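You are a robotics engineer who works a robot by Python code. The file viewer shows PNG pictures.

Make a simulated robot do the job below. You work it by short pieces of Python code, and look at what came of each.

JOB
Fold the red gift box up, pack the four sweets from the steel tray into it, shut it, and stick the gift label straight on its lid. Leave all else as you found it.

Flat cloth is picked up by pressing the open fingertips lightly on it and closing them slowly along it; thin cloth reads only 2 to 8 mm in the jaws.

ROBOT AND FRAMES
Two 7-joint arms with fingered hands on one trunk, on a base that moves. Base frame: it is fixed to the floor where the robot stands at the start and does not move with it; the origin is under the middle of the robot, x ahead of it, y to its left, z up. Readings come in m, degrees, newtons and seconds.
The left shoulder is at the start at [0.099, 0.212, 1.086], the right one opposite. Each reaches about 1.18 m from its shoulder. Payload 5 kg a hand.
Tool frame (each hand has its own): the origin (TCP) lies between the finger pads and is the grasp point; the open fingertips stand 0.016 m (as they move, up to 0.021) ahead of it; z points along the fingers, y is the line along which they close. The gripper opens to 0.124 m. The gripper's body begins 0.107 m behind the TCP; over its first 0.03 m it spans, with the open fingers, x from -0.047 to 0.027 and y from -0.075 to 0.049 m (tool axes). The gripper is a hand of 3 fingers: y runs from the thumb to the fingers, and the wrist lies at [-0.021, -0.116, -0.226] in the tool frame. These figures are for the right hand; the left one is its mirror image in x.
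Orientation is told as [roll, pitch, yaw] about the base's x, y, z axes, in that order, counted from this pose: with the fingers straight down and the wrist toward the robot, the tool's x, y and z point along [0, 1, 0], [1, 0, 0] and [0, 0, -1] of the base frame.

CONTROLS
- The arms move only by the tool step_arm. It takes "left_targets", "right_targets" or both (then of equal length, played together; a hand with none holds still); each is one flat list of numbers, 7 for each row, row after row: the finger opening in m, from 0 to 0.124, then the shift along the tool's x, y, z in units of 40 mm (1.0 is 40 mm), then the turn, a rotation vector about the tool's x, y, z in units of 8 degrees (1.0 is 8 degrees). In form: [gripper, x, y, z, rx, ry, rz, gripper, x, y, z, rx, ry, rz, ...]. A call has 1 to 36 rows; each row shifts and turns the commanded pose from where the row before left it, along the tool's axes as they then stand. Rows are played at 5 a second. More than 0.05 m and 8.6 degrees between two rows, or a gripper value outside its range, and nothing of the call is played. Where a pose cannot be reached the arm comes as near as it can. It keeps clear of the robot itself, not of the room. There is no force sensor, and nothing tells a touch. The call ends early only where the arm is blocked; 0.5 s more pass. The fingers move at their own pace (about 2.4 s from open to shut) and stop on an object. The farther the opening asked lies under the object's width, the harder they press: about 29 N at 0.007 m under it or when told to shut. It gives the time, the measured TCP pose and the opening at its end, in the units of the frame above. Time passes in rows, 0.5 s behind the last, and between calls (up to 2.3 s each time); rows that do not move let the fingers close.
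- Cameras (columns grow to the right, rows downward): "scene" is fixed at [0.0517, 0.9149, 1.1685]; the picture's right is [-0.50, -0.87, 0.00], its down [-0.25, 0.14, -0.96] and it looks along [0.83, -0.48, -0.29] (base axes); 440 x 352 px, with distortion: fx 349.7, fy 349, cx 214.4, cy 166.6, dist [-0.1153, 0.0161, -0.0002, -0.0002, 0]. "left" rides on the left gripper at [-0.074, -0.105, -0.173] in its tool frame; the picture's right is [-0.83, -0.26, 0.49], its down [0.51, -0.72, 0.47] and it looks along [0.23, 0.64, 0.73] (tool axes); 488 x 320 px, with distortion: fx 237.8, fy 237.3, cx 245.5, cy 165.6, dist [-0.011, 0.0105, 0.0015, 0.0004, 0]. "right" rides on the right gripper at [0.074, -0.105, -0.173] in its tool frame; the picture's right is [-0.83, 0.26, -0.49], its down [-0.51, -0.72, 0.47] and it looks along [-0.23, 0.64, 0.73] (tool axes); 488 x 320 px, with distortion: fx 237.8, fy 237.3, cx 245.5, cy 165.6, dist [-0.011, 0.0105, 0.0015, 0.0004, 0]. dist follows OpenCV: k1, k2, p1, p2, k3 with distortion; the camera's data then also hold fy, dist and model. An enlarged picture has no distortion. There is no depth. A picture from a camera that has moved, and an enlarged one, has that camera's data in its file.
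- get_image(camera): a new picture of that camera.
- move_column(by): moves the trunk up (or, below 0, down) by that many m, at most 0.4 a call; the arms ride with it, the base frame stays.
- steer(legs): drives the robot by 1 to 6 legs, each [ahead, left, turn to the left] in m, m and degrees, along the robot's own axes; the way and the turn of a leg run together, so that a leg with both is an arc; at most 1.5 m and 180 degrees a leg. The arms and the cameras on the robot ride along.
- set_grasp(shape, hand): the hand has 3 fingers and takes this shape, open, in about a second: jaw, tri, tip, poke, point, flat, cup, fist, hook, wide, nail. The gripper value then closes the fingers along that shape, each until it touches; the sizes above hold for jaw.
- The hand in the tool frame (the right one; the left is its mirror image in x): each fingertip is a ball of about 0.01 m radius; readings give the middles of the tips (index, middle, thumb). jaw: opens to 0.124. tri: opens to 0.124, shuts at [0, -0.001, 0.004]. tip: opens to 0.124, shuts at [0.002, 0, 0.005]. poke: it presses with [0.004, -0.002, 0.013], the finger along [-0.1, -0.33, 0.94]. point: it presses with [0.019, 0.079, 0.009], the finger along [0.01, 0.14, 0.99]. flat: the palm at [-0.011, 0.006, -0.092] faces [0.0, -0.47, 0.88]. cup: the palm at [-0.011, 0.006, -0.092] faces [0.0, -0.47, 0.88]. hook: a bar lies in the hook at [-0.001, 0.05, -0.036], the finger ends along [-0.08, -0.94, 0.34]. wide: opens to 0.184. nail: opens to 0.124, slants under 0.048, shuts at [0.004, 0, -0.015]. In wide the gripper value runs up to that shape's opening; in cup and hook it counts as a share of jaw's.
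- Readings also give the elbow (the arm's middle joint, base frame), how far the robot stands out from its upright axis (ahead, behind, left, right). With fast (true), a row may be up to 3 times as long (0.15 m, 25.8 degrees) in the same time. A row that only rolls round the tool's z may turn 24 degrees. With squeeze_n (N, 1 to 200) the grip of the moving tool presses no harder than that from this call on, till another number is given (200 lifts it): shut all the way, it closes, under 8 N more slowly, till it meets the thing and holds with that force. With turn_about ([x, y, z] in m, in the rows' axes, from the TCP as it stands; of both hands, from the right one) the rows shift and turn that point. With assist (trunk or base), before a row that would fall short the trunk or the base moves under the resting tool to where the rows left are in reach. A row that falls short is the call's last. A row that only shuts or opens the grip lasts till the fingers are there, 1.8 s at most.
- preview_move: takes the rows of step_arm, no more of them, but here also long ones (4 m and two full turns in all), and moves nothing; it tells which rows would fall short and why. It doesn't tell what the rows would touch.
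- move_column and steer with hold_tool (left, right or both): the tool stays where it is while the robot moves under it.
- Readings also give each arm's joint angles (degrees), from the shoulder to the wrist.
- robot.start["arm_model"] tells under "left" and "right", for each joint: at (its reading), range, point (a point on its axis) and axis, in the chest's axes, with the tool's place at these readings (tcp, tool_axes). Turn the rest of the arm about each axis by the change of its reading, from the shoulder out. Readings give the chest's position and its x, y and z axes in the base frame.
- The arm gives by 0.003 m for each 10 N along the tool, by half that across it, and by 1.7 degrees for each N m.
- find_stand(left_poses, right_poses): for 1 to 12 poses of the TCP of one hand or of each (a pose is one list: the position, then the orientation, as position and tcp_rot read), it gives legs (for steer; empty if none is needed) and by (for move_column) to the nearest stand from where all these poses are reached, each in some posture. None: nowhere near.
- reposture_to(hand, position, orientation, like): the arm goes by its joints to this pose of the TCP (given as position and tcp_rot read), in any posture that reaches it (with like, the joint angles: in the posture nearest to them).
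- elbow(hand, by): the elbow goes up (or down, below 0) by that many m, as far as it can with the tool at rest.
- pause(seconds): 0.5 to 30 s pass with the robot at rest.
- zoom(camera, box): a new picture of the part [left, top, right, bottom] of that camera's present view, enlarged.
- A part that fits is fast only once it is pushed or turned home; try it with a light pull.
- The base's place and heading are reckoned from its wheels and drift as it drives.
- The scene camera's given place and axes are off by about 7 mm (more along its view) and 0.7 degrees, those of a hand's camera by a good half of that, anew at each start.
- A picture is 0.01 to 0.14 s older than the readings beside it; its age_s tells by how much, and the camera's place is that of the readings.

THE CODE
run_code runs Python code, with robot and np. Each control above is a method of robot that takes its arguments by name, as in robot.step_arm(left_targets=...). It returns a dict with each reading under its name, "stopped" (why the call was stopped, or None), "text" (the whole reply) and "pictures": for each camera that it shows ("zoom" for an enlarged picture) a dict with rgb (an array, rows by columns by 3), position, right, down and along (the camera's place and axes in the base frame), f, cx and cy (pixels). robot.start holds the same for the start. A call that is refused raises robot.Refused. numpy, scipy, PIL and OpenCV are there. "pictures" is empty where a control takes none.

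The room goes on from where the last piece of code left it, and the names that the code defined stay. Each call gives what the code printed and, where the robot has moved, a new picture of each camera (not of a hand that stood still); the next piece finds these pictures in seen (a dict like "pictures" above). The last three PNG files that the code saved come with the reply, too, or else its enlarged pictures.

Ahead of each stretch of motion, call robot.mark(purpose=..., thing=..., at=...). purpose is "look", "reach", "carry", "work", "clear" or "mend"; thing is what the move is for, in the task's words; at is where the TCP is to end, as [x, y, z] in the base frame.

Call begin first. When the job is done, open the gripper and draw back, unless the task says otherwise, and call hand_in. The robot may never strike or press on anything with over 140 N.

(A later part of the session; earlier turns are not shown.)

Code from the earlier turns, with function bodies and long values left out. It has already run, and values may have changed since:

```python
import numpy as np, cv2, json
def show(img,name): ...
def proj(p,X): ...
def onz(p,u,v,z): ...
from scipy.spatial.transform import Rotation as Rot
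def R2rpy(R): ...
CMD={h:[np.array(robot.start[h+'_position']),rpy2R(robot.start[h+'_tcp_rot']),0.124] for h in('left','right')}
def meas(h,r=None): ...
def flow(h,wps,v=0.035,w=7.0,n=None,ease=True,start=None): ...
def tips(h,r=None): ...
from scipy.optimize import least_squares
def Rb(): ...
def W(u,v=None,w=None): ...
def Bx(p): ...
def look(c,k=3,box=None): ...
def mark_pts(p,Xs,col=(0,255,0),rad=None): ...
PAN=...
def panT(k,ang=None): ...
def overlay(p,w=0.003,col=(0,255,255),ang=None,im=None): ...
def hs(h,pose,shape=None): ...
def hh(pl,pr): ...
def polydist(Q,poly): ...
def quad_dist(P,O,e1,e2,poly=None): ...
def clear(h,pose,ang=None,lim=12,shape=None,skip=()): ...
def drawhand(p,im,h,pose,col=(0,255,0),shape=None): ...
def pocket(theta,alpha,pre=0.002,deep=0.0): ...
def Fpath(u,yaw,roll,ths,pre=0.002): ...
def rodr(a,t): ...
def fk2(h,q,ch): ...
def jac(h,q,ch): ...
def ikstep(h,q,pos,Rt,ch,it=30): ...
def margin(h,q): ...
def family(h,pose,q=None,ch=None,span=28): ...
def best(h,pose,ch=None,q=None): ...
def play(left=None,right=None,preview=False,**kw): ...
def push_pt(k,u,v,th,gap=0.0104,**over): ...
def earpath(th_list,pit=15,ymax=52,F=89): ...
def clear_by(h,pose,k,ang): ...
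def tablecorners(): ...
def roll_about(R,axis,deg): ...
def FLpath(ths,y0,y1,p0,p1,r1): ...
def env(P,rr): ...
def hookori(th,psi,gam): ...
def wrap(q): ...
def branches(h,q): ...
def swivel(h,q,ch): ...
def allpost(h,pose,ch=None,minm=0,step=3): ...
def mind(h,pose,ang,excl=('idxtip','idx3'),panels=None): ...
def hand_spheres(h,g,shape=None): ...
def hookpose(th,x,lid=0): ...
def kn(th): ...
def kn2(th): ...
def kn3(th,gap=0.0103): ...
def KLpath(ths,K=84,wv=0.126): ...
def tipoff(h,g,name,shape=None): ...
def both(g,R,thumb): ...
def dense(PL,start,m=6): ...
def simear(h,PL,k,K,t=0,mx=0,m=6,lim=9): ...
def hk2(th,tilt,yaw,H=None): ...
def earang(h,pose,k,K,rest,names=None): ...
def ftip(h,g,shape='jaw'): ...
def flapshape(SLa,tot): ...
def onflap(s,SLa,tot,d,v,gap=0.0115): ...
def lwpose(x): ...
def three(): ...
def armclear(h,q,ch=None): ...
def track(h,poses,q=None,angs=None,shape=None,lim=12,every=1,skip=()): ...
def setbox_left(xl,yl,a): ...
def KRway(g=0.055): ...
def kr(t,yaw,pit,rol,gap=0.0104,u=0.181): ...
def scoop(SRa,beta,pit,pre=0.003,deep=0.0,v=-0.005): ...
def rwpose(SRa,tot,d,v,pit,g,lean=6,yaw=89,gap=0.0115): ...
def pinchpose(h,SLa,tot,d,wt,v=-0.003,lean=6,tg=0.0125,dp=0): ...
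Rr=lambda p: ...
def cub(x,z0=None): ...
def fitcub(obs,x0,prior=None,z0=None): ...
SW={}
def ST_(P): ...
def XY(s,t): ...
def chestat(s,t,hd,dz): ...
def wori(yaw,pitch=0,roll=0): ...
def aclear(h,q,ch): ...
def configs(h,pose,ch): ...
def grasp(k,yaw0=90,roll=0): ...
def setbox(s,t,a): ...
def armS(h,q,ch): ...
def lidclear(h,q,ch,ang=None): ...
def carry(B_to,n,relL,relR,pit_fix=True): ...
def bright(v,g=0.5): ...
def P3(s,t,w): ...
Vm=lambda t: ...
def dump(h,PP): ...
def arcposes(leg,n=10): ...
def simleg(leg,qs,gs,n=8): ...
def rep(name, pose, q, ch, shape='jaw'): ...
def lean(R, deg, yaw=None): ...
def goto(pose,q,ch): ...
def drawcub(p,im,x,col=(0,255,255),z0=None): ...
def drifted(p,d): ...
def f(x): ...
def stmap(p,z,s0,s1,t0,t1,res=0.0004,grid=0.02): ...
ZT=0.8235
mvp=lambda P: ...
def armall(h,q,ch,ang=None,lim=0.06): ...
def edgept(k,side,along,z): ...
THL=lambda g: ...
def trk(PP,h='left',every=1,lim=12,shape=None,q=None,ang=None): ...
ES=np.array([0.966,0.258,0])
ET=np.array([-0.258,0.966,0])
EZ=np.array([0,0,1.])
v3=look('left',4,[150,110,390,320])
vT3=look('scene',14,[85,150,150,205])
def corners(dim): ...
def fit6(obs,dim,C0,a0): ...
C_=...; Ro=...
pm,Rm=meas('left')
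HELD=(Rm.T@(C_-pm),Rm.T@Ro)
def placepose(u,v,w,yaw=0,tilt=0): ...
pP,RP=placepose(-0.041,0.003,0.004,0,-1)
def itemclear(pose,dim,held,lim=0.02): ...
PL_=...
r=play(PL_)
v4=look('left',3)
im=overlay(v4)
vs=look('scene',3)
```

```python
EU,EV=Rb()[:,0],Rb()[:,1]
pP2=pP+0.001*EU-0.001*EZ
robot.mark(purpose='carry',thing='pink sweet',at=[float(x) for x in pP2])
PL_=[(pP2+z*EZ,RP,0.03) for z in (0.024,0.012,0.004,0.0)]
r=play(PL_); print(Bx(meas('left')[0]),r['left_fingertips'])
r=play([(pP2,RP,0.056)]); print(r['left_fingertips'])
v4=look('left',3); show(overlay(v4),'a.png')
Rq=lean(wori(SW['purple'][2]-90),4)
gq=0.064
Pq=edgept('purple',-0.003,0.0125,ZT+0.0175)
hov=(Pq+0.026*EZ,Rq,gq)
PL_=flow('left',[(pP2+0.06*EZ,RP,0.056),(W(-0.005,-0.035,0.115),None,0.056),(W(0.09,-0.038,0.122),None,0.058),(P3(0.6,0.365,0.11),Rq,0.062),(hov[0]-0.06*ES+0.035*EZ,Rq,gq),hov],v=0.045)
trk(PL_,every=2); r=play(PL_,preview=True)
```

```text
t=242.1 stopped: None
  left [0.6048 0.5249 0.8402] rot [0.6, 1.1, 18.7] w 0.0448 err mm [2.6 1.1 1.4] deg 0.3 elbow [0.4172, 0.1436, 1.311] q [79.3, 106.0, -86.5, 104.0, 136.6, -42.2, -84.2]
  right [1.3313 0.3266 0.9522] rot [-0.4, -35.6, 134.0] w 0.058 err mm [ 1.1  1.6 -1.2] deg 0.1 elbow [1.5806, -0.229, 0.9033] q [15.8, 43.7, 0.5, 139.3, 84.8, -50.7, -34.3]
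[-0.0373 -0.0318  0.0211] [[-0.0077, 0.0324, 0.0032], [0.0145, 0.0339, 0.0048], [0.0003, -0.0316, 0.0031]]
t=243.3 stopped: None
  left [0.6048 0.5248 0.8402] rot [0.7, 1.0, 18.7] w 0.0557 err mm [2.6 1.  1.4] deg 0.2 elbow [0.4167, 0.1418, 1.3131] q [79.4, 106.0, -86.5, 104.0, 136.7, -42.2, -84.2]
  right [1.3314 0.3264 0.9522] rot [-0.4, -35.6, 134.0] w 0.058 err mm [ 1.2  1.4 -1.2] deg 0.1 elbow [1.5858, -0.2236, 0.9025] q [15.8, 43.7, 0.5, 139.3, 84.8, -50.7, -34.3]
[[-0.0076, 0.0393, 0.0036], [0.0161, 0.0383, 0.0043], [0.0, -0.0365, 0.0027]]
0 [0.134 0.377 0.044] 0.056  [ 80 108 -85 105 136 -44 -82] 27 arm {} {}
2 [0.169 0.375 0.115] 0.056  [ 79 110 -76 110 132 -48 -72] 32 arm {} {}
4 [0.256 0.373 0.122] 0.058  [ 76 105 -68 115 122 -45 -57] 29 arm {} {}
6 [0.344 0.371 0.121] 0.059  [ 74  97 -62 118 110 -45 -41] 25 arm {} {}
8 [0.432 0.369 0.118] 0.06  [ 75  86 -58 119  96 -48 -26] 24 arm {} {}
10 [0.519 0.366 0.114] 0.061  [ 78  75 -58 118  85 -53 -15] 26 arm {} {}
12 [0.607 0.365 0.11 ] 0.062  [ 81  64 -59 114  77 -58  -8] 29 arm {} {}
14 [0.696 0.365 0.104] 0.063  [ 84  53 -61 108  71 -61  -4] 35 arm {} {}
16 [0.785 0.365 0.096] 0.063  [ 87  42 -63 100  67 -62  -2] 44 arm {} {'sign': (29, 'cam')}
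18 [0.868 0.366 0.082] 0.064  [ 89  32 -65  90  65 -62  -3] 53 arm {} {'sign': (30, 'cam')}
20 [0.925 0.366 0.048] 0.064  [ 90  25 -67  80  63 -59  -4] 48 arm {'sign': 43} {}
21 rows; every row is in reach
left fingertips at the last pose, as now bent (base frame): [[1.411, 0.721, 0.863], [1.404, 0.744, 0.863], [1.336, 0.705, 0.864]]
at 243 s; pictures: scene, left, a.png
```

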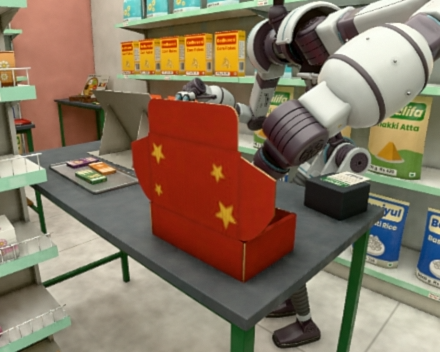

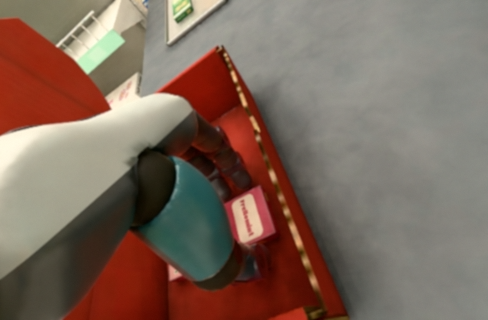

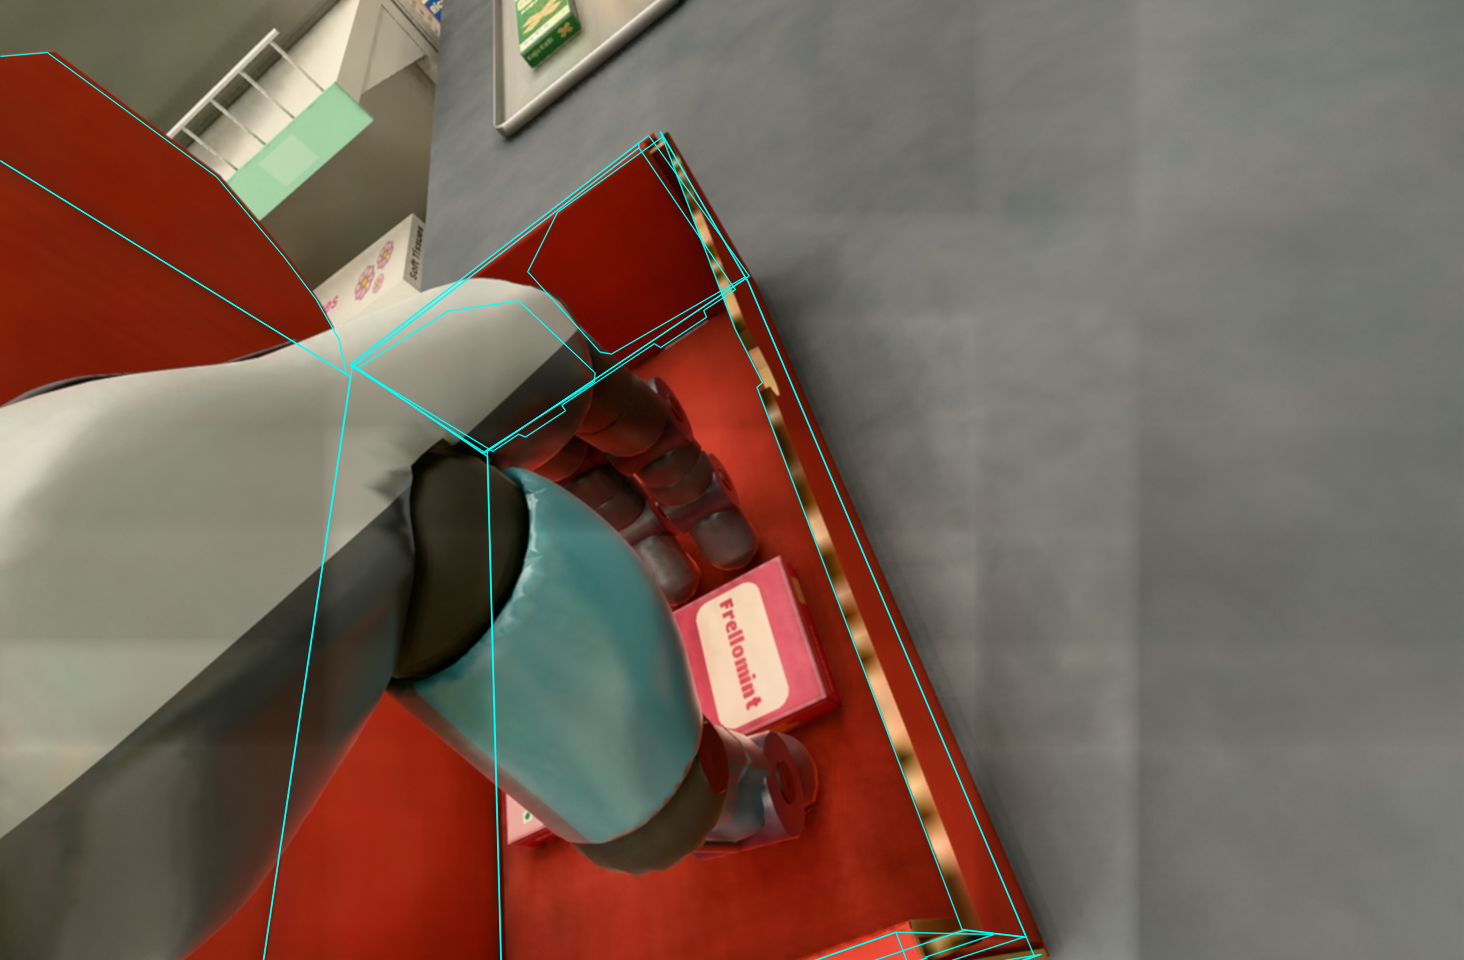

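```python
PL_=flow('left',[(pP2+0.06*EZ,RP,0.056),(W(-0.005,-0.035,0.115),None,0.056),(W(0.09,-0.036,0.122),None,0.058),(P3(0.6,0.39,0.10),Rq,0.062),(hov[0]-0.07*ES+0.02*ET+0.022*EZ,Rq,gq),hov],v=0.045)
trk(PL_,every=2)
robot.mark(purpose='reach',thing='purple sweet',at=[float(x) for x in hov[0]])
r=play(PL_); print(r['left_fingertips'],ST_(tips('left')),tips('left')[:,2])
v5=look('left',4,[130,80,390,320]); im=mark_pts(v5,tips('left'),rad=0.01)
for k in SW: drawcub(v5,im,SW[k])
show(im,'a.png'); show(stmap(v5,0.8354,0.85,1.01,0.28,0.45,res=0.00018,grid=0.01),'b.png')
vT5=look('scene',12,[40,135,125,190]); im=mark_pts(vT5,tips('left'),rad=0.01)
for k in SW: drawcub(vT5,im,SW[k])
show(im,'c.png')
```

```text
0 [0.134 0.377 0.044] 0.056  [ 80 108 -85 105 136 -44 -82] 27 arm {} {}
2 [0.169 0.375 0.115] 0.056  [ 79 110 -76 110 132 -48 -72] 32 arm {} {}
4 [0.256 0.375 0.122] 0.058  [ 76 104 -68 115 123 -45 -57] 29 arm {} {}
6 [0.343 0.378 0.12 ] 0.059  [ 74  96 -62 117 110 -45 -41] 27 arm {} {}
8 [0.43  0.383 0.115] 0.06  [ 75  85 -58 117  97 -49 -28] 27 arm {} {}
10 [0.518 0.388 0.107] 0.061  [ 78  74 -58 115  87 -53 -18] 29 arm {} {}
12 [0.605 0.39  0.1  ] 0.062  [ 81  63 -60 111  78 -57 -12] 33 arm {} {}
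14 [0.693 0.394 0.092] 0.063  [ 85  52 -62 104  73 -59  -8] 40 arm {} {}
16 [0.781 0.396 0.082] 0.063  [ 87  42 -64  95  69 -60  -7] 48 arm {} {}
18 [0.865 0.383 0.068] 0.064  [ 89  32 -66  87  66 -60  -5] 54 arm {} {}
20 [0.925 0.366 0.048] 0.064  [ 90  25 -67  80  63 -59  -4] 48 arm {'sign': 44} {}
t=248.0 stopped: None
  left [1.3718 0.7173 0.8672] rot [3.9, 0.3, 18.0] w 0.0631 err mm [2.4 0.2 0.2] deg 0.3 elbow [0.8597, 0.5018, 1.0712] q [91.4, 25.4, -69.3, 80.2, 64.5, -57.9, -3.5]
  right [1.3312 0.3265 0.9522] rot [-0.4, -35.6, 134.0] w 0.058 err mm [ 1.   1.5 -1.2] deg 0.1 elbow [1.5854, -0.2242, 0.9032] q [15.8, 43.8, 0.5, 139.4, 84.8, -50.7, -34.2]
[[-0.0077, 0.0412, 0.0045], [0.0167, 0.0424, 0.0049], [-0.0007, -0.0417, 0.0024]] [[0.9689 0.3601]
 [0.9688 0.3845]
 [0.8857 0.3625]] [0.862  0.8632 0.865 ]
at 248 s; pictures: scene, left, a.png, b.png, c.png
```

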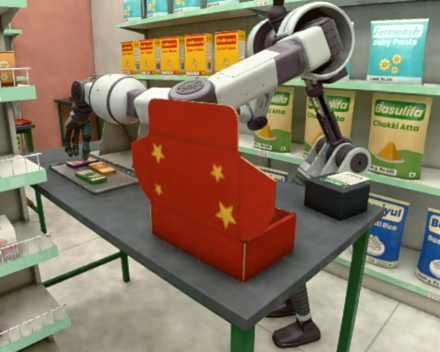

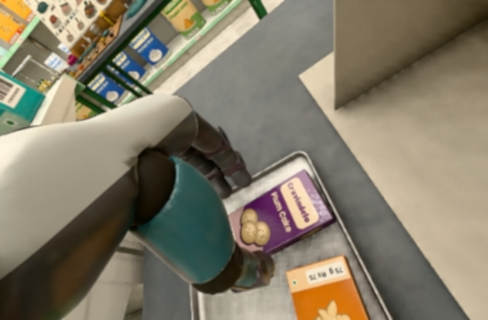

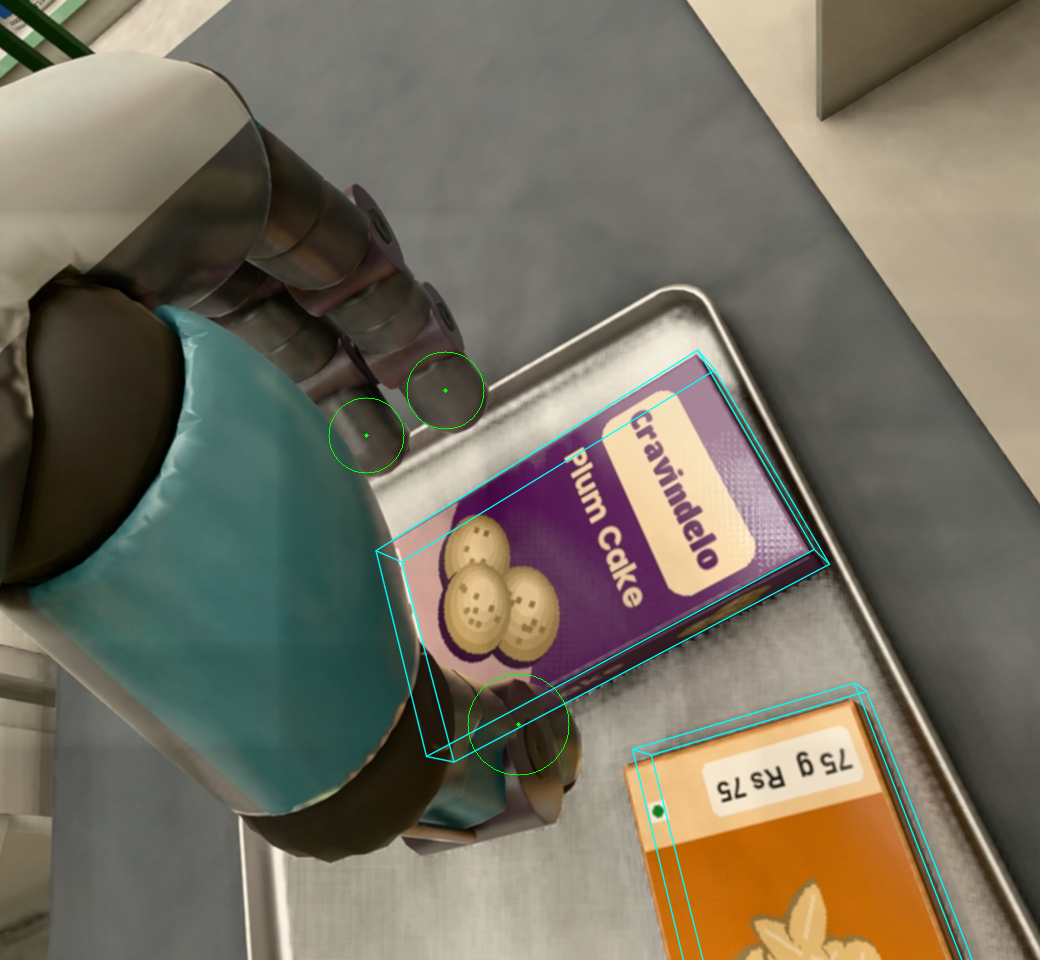

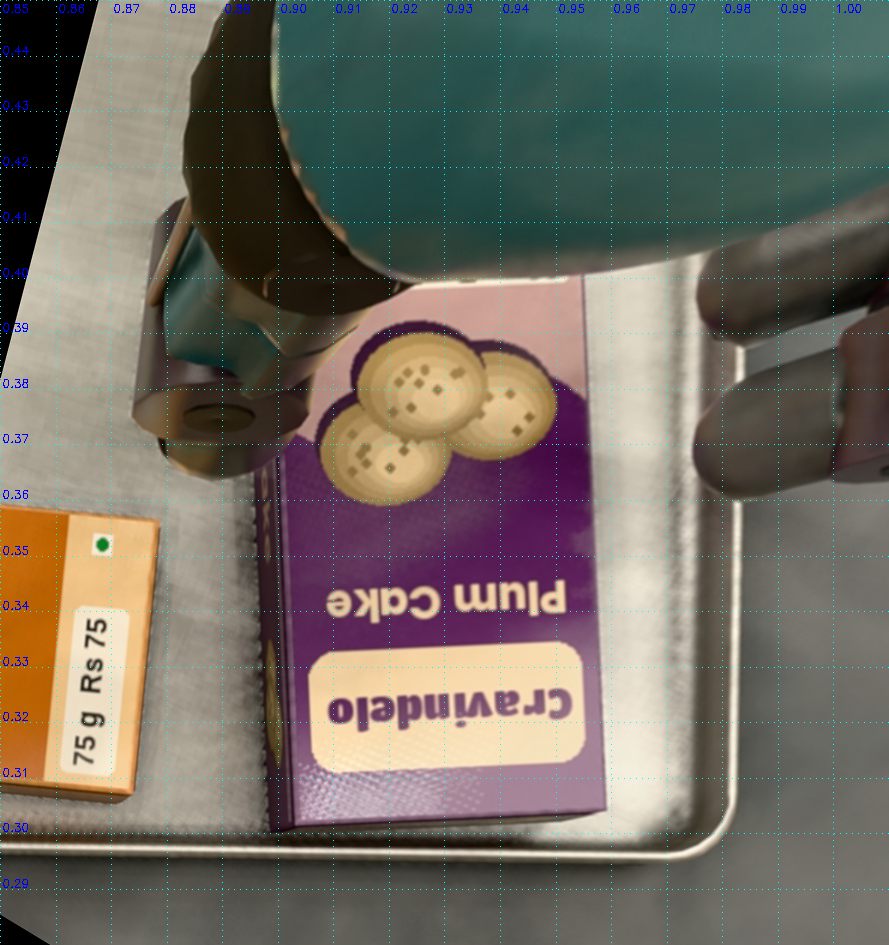

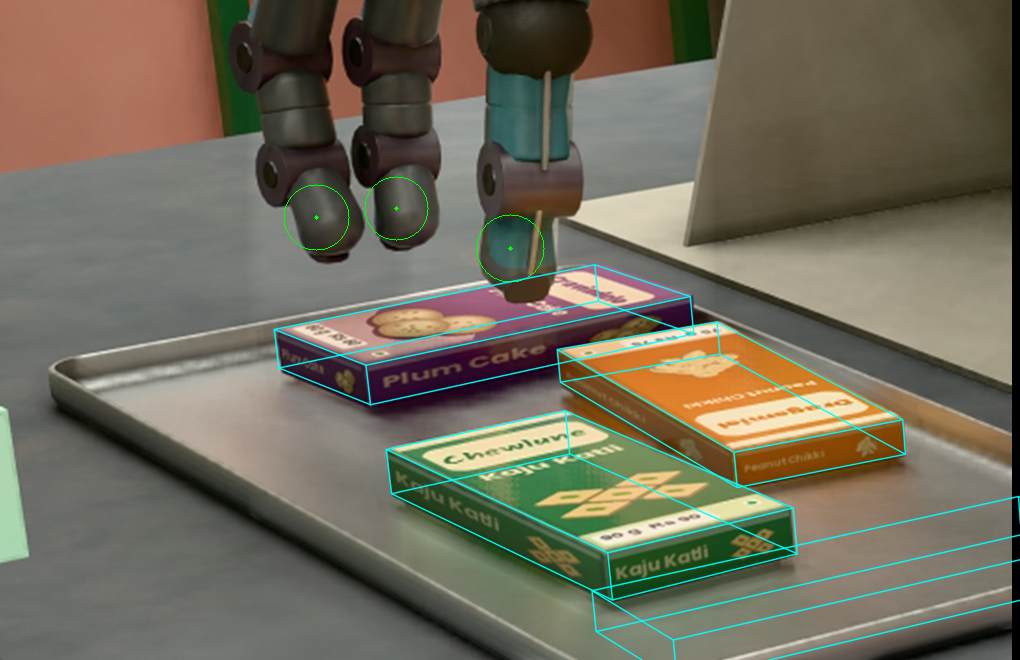

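```python
def pitch(R,deg):  # + lowers the thumb
    return R@Rot.from_euler('x',-deg,degrees=True).as_matrix()
Rq2=pitch(Rq,1.3); print((Rq2@[0,-0.04,0])[2],(Rq@[0,-0.04,0])[2])
pq=CMD['left'][0]+0.008*ET-0.0016*ES-0.0277*EZ
robot.mark(purpose='reach',thing='purple sweet',at=[float(x) for x in pq])
PL_=[(pq+0.021*EZ-0.003*ET,Rq2,0.064),(pq+0.012*EZ,Rq2,0.064),(pq+0.005*EZ,Rq2,0.064),(pq,Rq2,0.064),(pq,Rq2,0.064)]
r=play(PL_); print(r['left_fingertips'],ST_(tips('left')),tips('left')[:,2])
v5=look('left',4,[130,80,390,320]); show(v5['rgb'],'a.png')
vT5=look('scene',12,[40,135,125,190]); show(vT5['rgb'],'b.png')
```

```text
-0.0009052827347383785 0.0
t=249.3 stopped: None
  left [1.3679 0.7233 0.8407] rot [3.9, -1.1, 17.8] w 0.0631 err mm [ 2.1 -1.2  1.4] deg 0.2 elbow [0.8547, 0.4953, 1.055] q [89.2, 25.5, -69.0, 78.7, 64.1, -54.8, -5.6]
  right [1.3314 0.3262 0.9522] rot [-0.4, -35.6, 134.0] w 0.058 err mm [ 1.2  1.2 -1.2] deg 0.1 elbow [1.5846, -0.2235, 0.9033] q [15.8, 43.8, 0.5, 139.4, 84.8, -50.7, -34.2]
[[-0.0077, 0.0412, 0.0045], [0.0167, 0.0424, 0.0049], [-0.0007, -0.0417, 0.0024]] [[0.9667 0.3668]
 [0.9667 0.3912]
 [0.8836 0.3695]] [0.8365 0.8378 0.8375]
at 249 s; pictures: scene, left, a.png, b.png
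```

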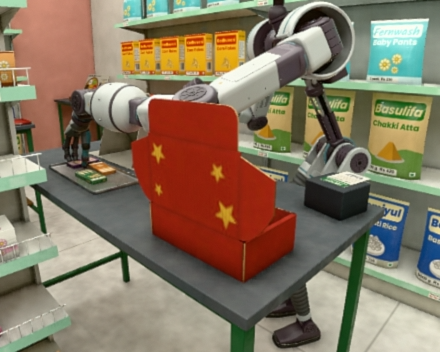

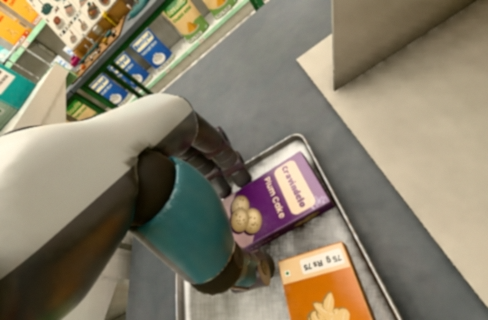

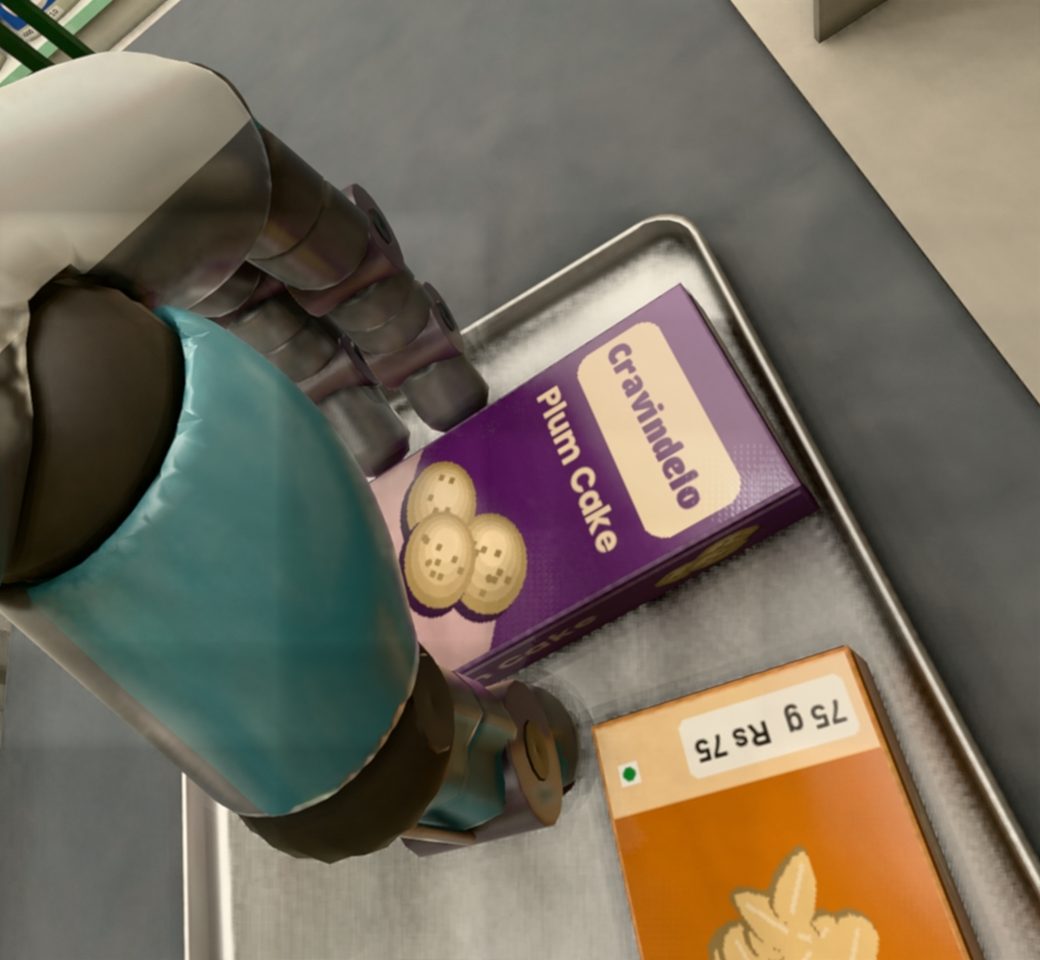

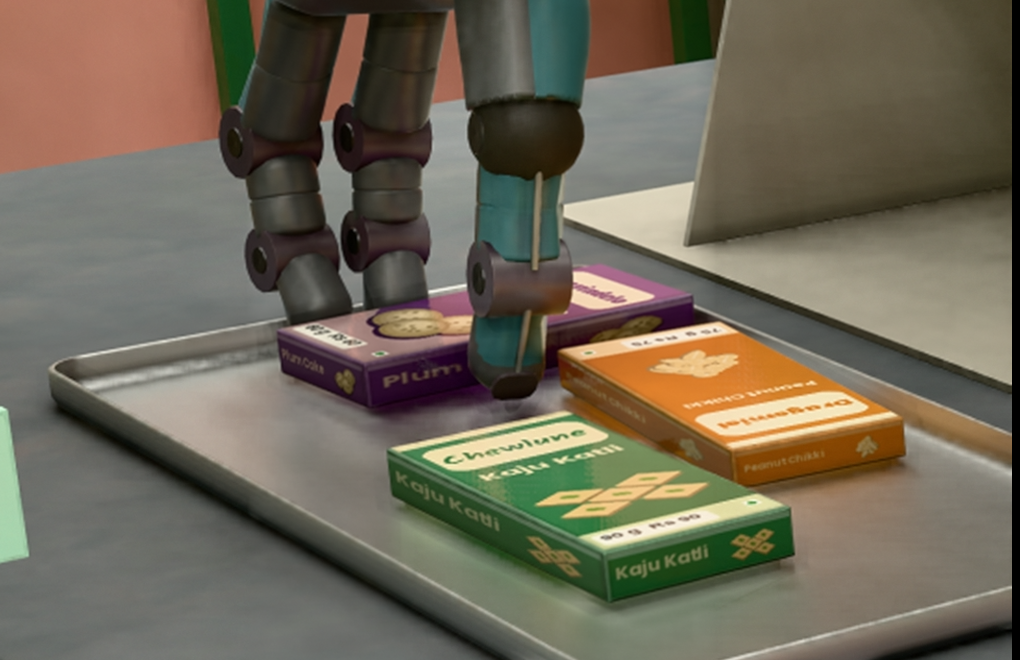

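```python
r=play([(pq-0.0005*EZ,Rq2,0.056),(pq-0.0005*EZ,Rq2,0.04)],squeeze_n=15); print(r['left_fingertips'])
robot.mark(purpose='carry',thing='purple sweet',at=[float(x) for x in W(0.04,0.01,0.02)])
PL_=[(pq+z*EZ+t*ET,Rq2,0.04) for z,t in ((0.004,0.001),(0.012,0.003),(0.024,0.006),(0.034,0.009))]
r=play(PL_); print(r['left_fingertips'])
v5=look('left',4,[130,80,390,320]); show(v5['rgb'],'a.png')
vT5=look('scene',12,[40,130,125,190]); show(vT5['rgb'],'b.png')
```

```text
t=250.6 stopped: None
  left [1.3676 0.7236 0.8405] rot [3.8, -1.0, 17.9] w 0.0527 err mm [ 1.8 -0.9  1.7] deg 0.4 elbow [0.8547, 0.4953, 1.055] q [89.3, 25.5, -69.0, 78.6, 64.2, -54.8, -5.6]
  right [1.331  0.3261 0.9524] rot [-0.4, -35.6, 134.0] w 0.058 err mm [ 0.8  1.1 -1. ] deg 0.1 elbow [1.5846, -0.2235, 0.9033] q [15.8, 43.8, 0.5, 139.4, 84.8, -50.7, -34.2]
[[-0.008, 0.0353, 0.0044], [0.0165, 0.0368, 0.0043], [0.0001, -0.0357, 0.0032]]
t=251.9 stopped: None
  left [1.3652 0.7319 0.874 ] rot [3.7, -1.2, 17.9] w 0.0521 err mm [ 1.8 -1.3  0.7] deg 0.3 elbow [0.856, 0.5018, 1.0725] q [91.6, 26.0, -68.7, 79.0, 66.1, -56.4, -5.8]
  right [1.3314 0.3264 0.952 ] rot [-0.3, -35.6, 134.1] w 0.058 err mm [ 1.2  1.4 -1.4] deg 0.1 elbow [1.5846, -0.2235, 0.9033] q [15.8, 43.7, 0.5, 139.4, 84.8, -50.7, -34.2]
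[[-0.008, 0.0353, 0.0044], [0.0165, 0.0368, 0.0043], [0.0001, -0.0357, 0.0032]]
at 252 s; pictures: scene, left, a.png, b.png
```

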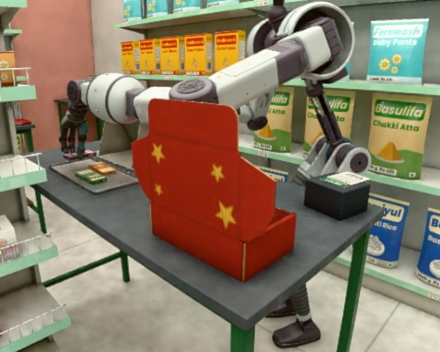

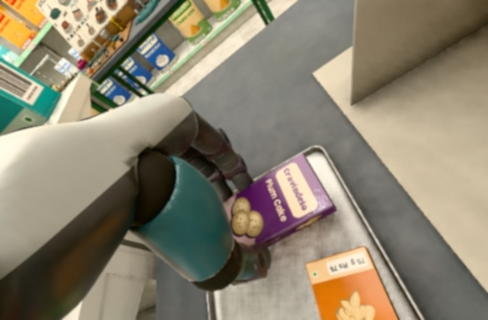

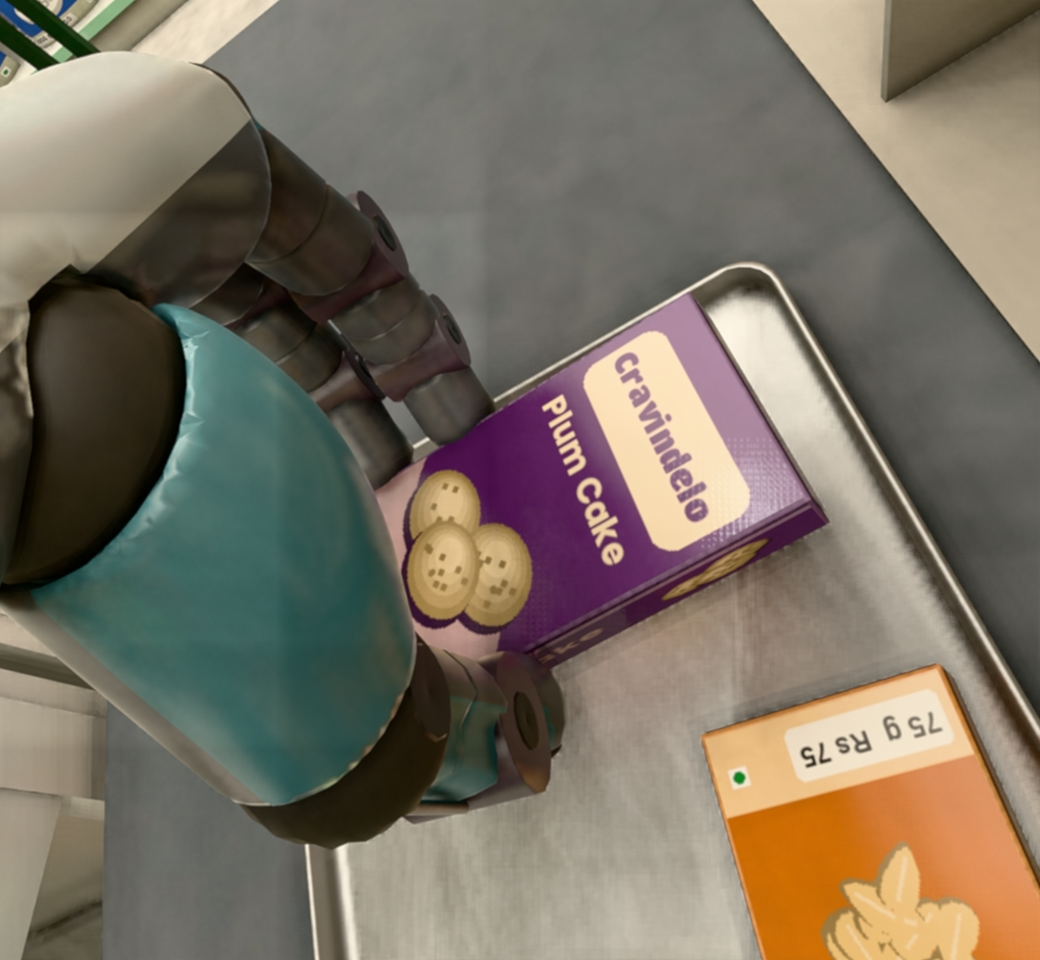

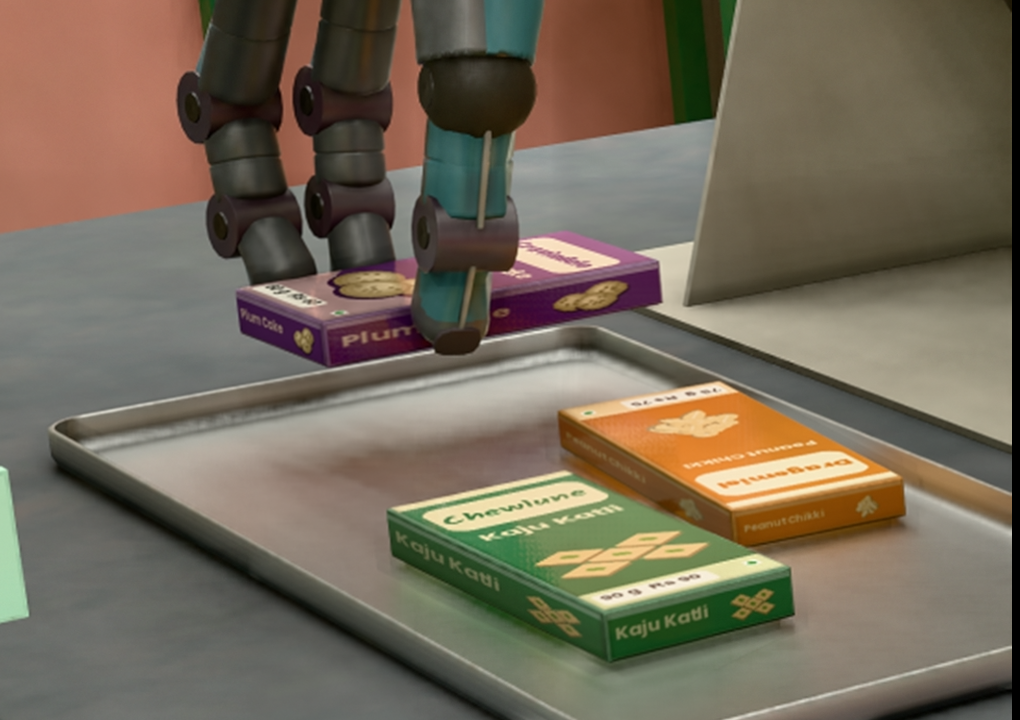

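```python
print('pink in box',[Bx(onz(v4,a,b,0.8191+0.003+0.0106+0.001)) for a,b in((782,556),(826,697),(508,843))])
vT5c=dict(vT5); vT5c['cx']+=8; vT5c['cy']+=5
C_,Ro=fit6([(v5,1,690,293),(v5,0,813,503),(v5,4,829,522),(vT5c,2,236,291),(vT5c,3,325,324),(vT5c,7,328,367),(vT5c,6,238,330),(vT5c,0,660,260),(vT5c,4,662,302),(vT5c,1,567,232)],SW['purple'][3:],[1.37,0.715,0.857],18)
pm,Rm=meas('left'); HELD=(Rm.T@(C_-pm),Rm.T@Ro); print(HELD[0])
pP,RP=placepose(0.042,-0.006,0.004,0,2)
print(Bx(pP),R2rpy(RP),R2rpy(Rm))
for g in (0.053,0.061): print(clear('left',(pP,RP,g),lim=18))
PL_=flow('left',[(P3(0.80,0.40,0.085),None,0.04),(P3(0.6,0.405,0.11),None,0.04),(P3(0.42,0.408,0.127),RP,0.04),(W(0.115,0.0,0.127),RP,0.04),(W(0.052,0.006,0.105),RP,0.04),(pP+0.045*EZ-0.003*EU,RP,0.04)],v=0.042)
trk(PL_,lim=18); print([itemclear(p,SW['purple'][3:],HELD) for p in PL_]); r=play(PL_,preview=True)
```

```text
pink in box [array([-0.0153, -0.0551,  0.0146]), array([-0.0619, -0.0541,  0.0146]), array([-0.0617,  0.0606,  0.0146])]
fit [ 1.3721  0.715   0.8565  0.3316 -0.0046 16.6712] [-2.9 -3.2 -5.4  0.2 -3.3  1.8  2.4 -0.3  0.7  0.6  2.3 -2.   5.1  0.   1.2  4.3  2.6  0.5  2.1  2.   0.1 -0. ]
[-0.0193  0.001   0.0163]
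[0.0402 0.0116 0.022 ] [ 5.3685 -1.2307 17.0756] [ 3.7 -1.2 17.9]
{'table': (7, 'idxtip'), 'B': (4, 'idxtip'), 'FR': (12, 'idx1'), 'KR': (10, 'mid1'), 'Lid': (13, 'wrist'), 'T': (11, 'wrist'), 'SR': (14, 'mid1'), 'PR': (10, 'mid1'), 'IR': (5, 'mid1')}
{'table': (8, 'idxtip'), 'B': (5, 'idxtip'), 'FR': (13, 'idx1'), 'KR': (8, 'mid1'), 'Lid': (13, 'wrist'), 'T': (11, 'wrist'), 'SR': (12, 'mid1'), 'PR': (7, 'mid1'), 'IR': (3, 'mid1')}
0 [0.904 0.386 0.06 ] 0.04  [ 91  29 -68  82  67 -57  -6] 51 arm {} {}
1 [0.864 0.392 0.071] 0.04  [ 91  33 -67  87  68 -58  -6] 56 arm {} {}
2 [0.823 0.397 0.081] 0.04  [ 90  38 -66  91  69 -58  -6] 53 arm {} {}
3 [0.783 0.401 0.088] 0.04  [ 89  43 -66  95  71 -58  -7] 49 arm {} {}
4 [0.742 0.404 0.094] 0.04  [ 88  48 -65  99  73 -58  -8] 45 arm {} {}
5 [0.7   0.404 0.099] 0.04  [ 87  52 -64 102  75 -57  -9] 41 arm {} {}
6 [0.659 0.404 0.104] 0.04  [ 86  57 -63 105  77 -57 -11] 38 arm {} {}
7 [0.617 0.405 0.108] 0.04  [ 84  62 -62 108  80 -56 -13] 35 arm {} {}
8 [0.576 0.405 0.113] 0.04  [ 83  67 -61 110  84 -54 -16] 33 arm {} {}
9 [0.534 0.406 0.118] 0.04  [ 81  73 -60 112  87 -53 -20] 31 arm {} {}
10 [0.493 0.407 0.123] 0.04  [ 80  78 -59 114  91 -51 -24] 30 arm {} {}
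11 [0.451 0.407 0.126] 0.04  [ 78  83 -59 115  96 -49 -29] 29 arm {} {}
12 [0.41  0.408 0.127] 0.04  [ 76  88 -59 115 101 -47 -36] 29 arm {'T': 49} {}
13 [0.368 0.409 0.127] 0.04  [ 75  93 -60 115 108 -45 -43] 29 arm {'T': 45} {}
14 [0.326 0.41  0.127] 0.04  [ 74  97 -62 114 114 -43 -51] 30 arm {'T': 44} {}
15 [0.285 0.412 0.127] 0.04  [ 74 101 -64 112 121 -43 -59] 31 arm {'T': 42} {}
16 [0.241 0.414 0.115] 0.04  [ 74 104 -68 110 127 -43 -68] 34 arm {'T': 33} {}
17 [0.216 0.419 0.09 ] 0.04  [ 75 104 -71 107 131 -42 -74] 33 arm {'T': 19} {'T': (16, 'wrist')}
18 [0.211 0.422 0.067] 0.04  [ 74 103 -74 106 132 -41 -77] 32 arm {'Lid': 37, 'DL': 48, 'T': 14} {'T': (11, 'wrist')}
[{}, {}, {}, {}, {}, {}, {}, {}, {}, {}, {}, {}, {}, {}, {}, {}, {}, {}, {}]
19 rows; every row is in reach
left fingertips at the last pose, as now bent (base frame): [[0.702, 0.59, 0.881], [0.696, 0.613, 0.884], [0.632, 0.577, 0.882]]
at 252 s; pictures: scene
```

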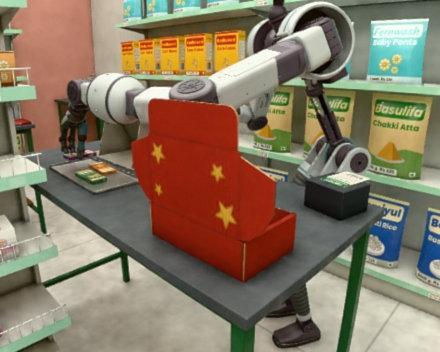

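```python
r=play(PL_); print(r['left_fingertips'],Bx(meas('left')[0]))
v4=look('left',3); im=overlay(v4); show(im,'a.png')
vs=look('scene',4,[110,60,330,300]); show(overlay(vs),'b.png')
```

```text
t=256.2 stopped: None
  left [0.6662 0.587  0.8864] rot [5.4, -1.1, 16.9] w 0.0518 err mm [ 1.6 -0.   0.3] deg 0.2 elbow [0.4213, 0.1757, 1.3031] q [75.7, 102.3, -74.8, 105.6, 130.9, -41.0, -75.9]
  right [1.3315 0.3263 0.9523] rot [-0.4, -35.6, 134.1] w 0.058 err mm [ 1.3  1.3 -1.1] deg 0.0 elbow [1.5839, -0.2294, 0.9066] q [15.6, 43.7, 0.4, 139.2, 84.8, -50.6, -34.5]
[[-0.008, 0.0353, 0.0044], [0.0165, 0.0368, 0.0043], [0.0, -0.035, 0.003]] [0.0388 0.0112 0.0673]
at 256 s; pictures: scene, left, a.png, b.png
```

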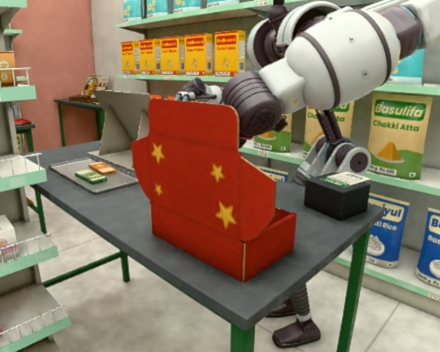

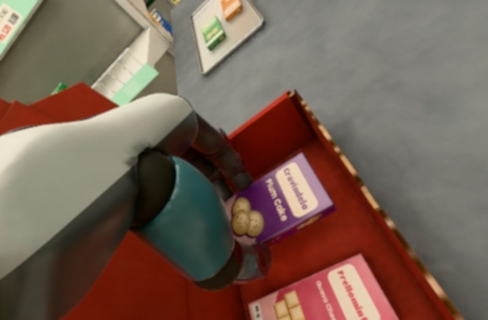

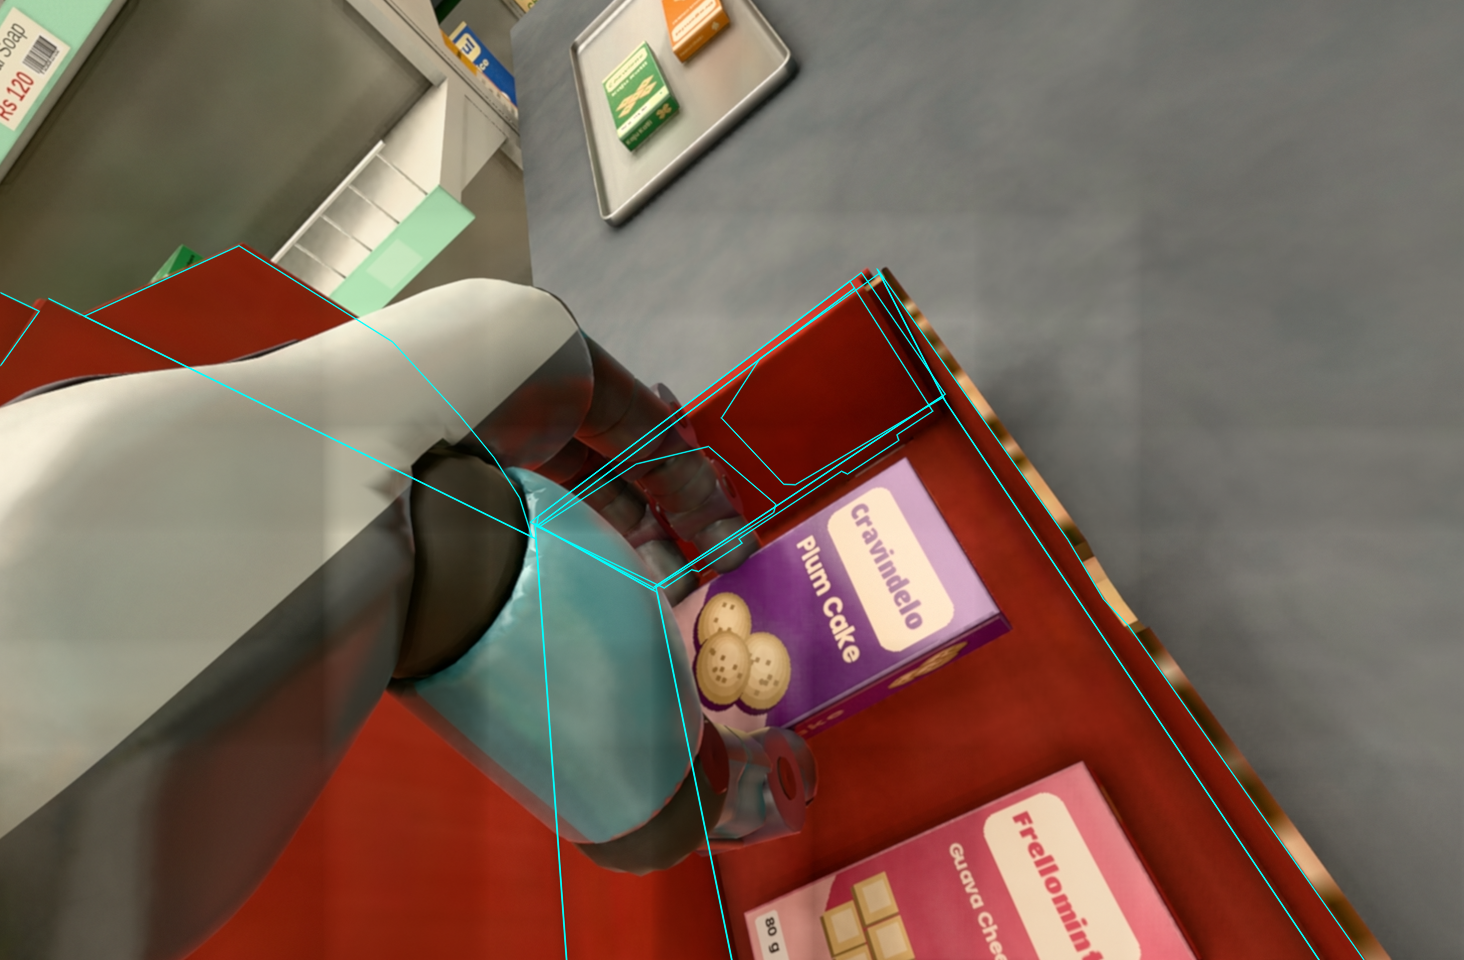

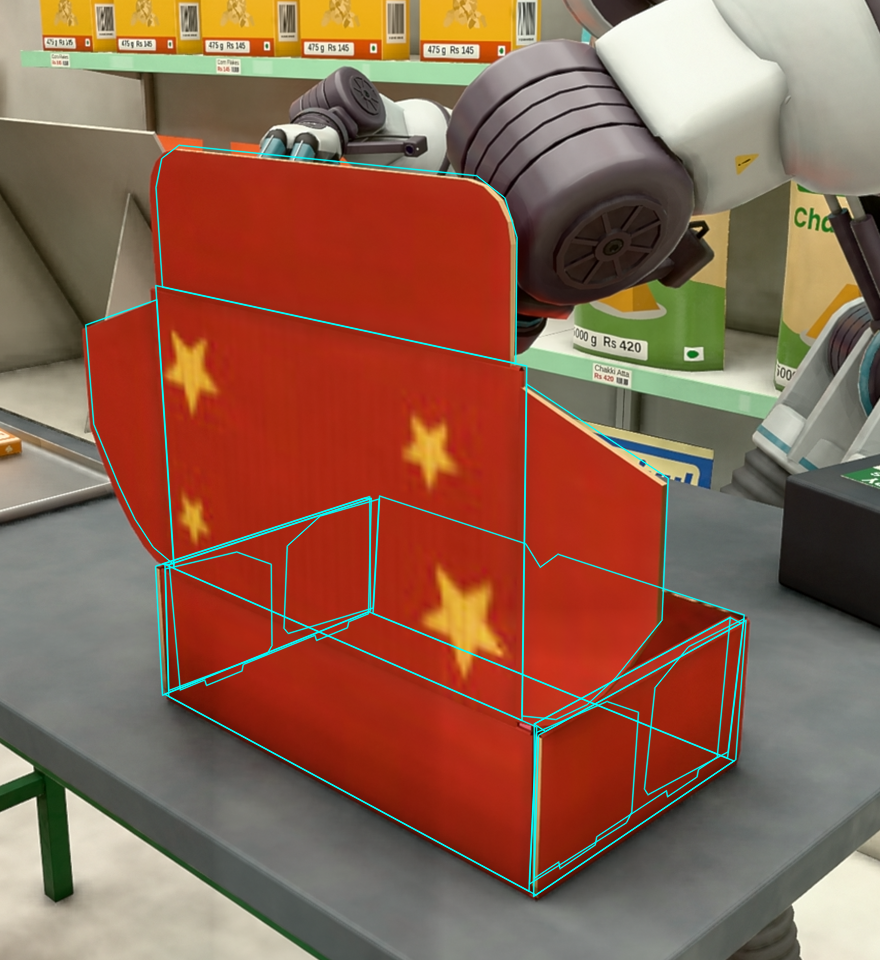

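```python
pP2=pP-0.0025*EU-0.001*EZ
robot.mark(purpose='carry',thing='purple sweet',at=[float(x) for x in pP2])
PL_=[(pP2+z*EZ,RP,0.04) for z in (0.032,0.016,0.005,0.0)]
r=play(PL_); print(Bx(meas('left')[0]),r['left_fingertips'])
r=play([(pP2,RP,0.062)]); print(r['left_fingertips'])
v4=look('left',3); show(overlay(v4),'a.png')
Rq=lean(wori(SW['green'][2]-90),10)
Pq=edgept('green',0,0,ZT+0.0175)
hov=(Pq+0.04*EZ-0.005*ET,Rq,0.12)
PL_=flow('left',[(pP2+0.06*EZ-0.003*EV,RP,0.062),(W(0.058,0.0,0.115),None,0.062),(W(0.13,-0.003,0.122),None,0.07),(P3(0.6,0.405,0.10),Rq,0.11),hov],v=0.045)
trk(PL_,every=1,lim=15); r=play(PL_,preview=True)
```

```text
t=257.4 stopped: None
  left [0.6668 0.5875 0.8408] rot [5.4, -1.1, 16.9] w 0.0518 err mm [1.8 0.3 0.7] deg 0.2 elbow [0.4248, 0.1896, 1.2884] q [74.2, 99.6, -77.9, 103.6, 132.2, -37.2, -79.6]
  right [1.3313 0.3265 0.9522] rot [-0.4, -35.6, 134.1] w 0.058 err mm [ 1.1  1.5 -1.2] deg 0.0 elbow [1.5839, -0.2294, 0.9066] q [15.6, 43.7, 0.4, 139.2, 84.8, -50.6, -34.5]
[0.0395 0.0115 0.0217] [[-0.008, 0.0353, 0.0044], [0.0165, 0.0368, 0.0043], [0.0, -0.035, 0.003]]
t=258.6 stopped: None
  left [0.667  0.5873 0.841 ] rot [5.4, -1.1, 16.9] w 0.0608 err mm [2.  0.1 0.9] deg 0.2 elbow [0.4248, 0.1896, 1.2884] q [74.2, 99.6, -77.9, 103.7, 132.2, -37.2, -79.6]
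  right [1.3314 0.3265 0.9521] rot [-0.4, -35.6, 134.1] w 0.058 err mm [ 1.2  1.5 -1.3] deg 0.0 elbow [1.5839, -0.2294, 0.9066] q [15.6, 43.7, 0.4, 139.2, 84.8, -50.6, -34.5]
[[-0.009, 0.0412, 0.0058], [0.0161, 0.0407, 0.0051], [0.0006, -0.0411, 0.0028]]
0 [0.211 0.421 0.045] 0.062  [ 75 101 -77 105 132 -39 -78] 32 arm {'Lid': 25, 'DL': 35, 'T': 14} {'T': (12, 'wrist'), 'PR': (11, 'mid1'), 'IR': (10, 'mid1')}
1 [0.212 0.418 0.088] 0.062  [ 76 104 -73 107 131 -42 -74] 33 arm {'T': 19} {}
2 [0.24  0.409 0.117] 0.063  [ 76 104 -69 111 127 -43 -67] 33 arm {'T': 38} {}
3 [0.286 0.409 0.122] 0.068  [ 74 101 -65 113 120 -42 -58] 31 arm {'T': 41} {}
4 [0.331 0.408 0.122] 0.074  [ 73  97 -62 114 113 -42 -50] 29 arm {'T': 44} {}
5 [0.376 0.407 0.12 ] 0.08  [ 73  92 -59 115 105 -44 -41] 28 arm {'T': 47} {}
6 [0.42  0.407 0.118] 0.086  [ 74  87 -58 116  97 -46 -33] 28 arm {} {}
7 [0.465 0.406 0.114] 0.092  [ 75  81 -57 116  90 -48 -27] 28 arm {} {}
8 [0.51  0.406 0.11 ] 0.098  [ 77  75 -58 115  84 -51 -22] 29 arm {} {}
9 [0.554 0.405 0.105] 0.104  [ 79  70 -58 114  79 -53 -18] 30 arm {} {}
10 [0.598 0.405 0.1  ] 0.11  [ 80  64 -59 112  74 -55 -15] 32 arm {} {}
11 [0.642 0.405 0.093] 0.113  [ 82  58 -60 109  71 -57 -12] 35 arm {} {}
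12 [0.685 0.404 0.082] 0.116  [ 83  53 -61 105  68 -58 -11] 38 arm {} {}
13 [0.728 0.404 0.069] 0.119  [ 83  48 -62 101  65 -58 -10] 42 arm {} {}
14 [0.749 0.404 0.062] 0.12  [ 84  45 -63  99  64 -58  -9] 44 arm {} {}
15 rows; every row is in reach
left fingertips at the last pose, as now bent (base frame): [[1.233, 0.712, 0.875], [1.226, 0.736, 0.879], [1.152, 0.698, 0.878]]
at 259 s; pictures: scene, left, a.png
```

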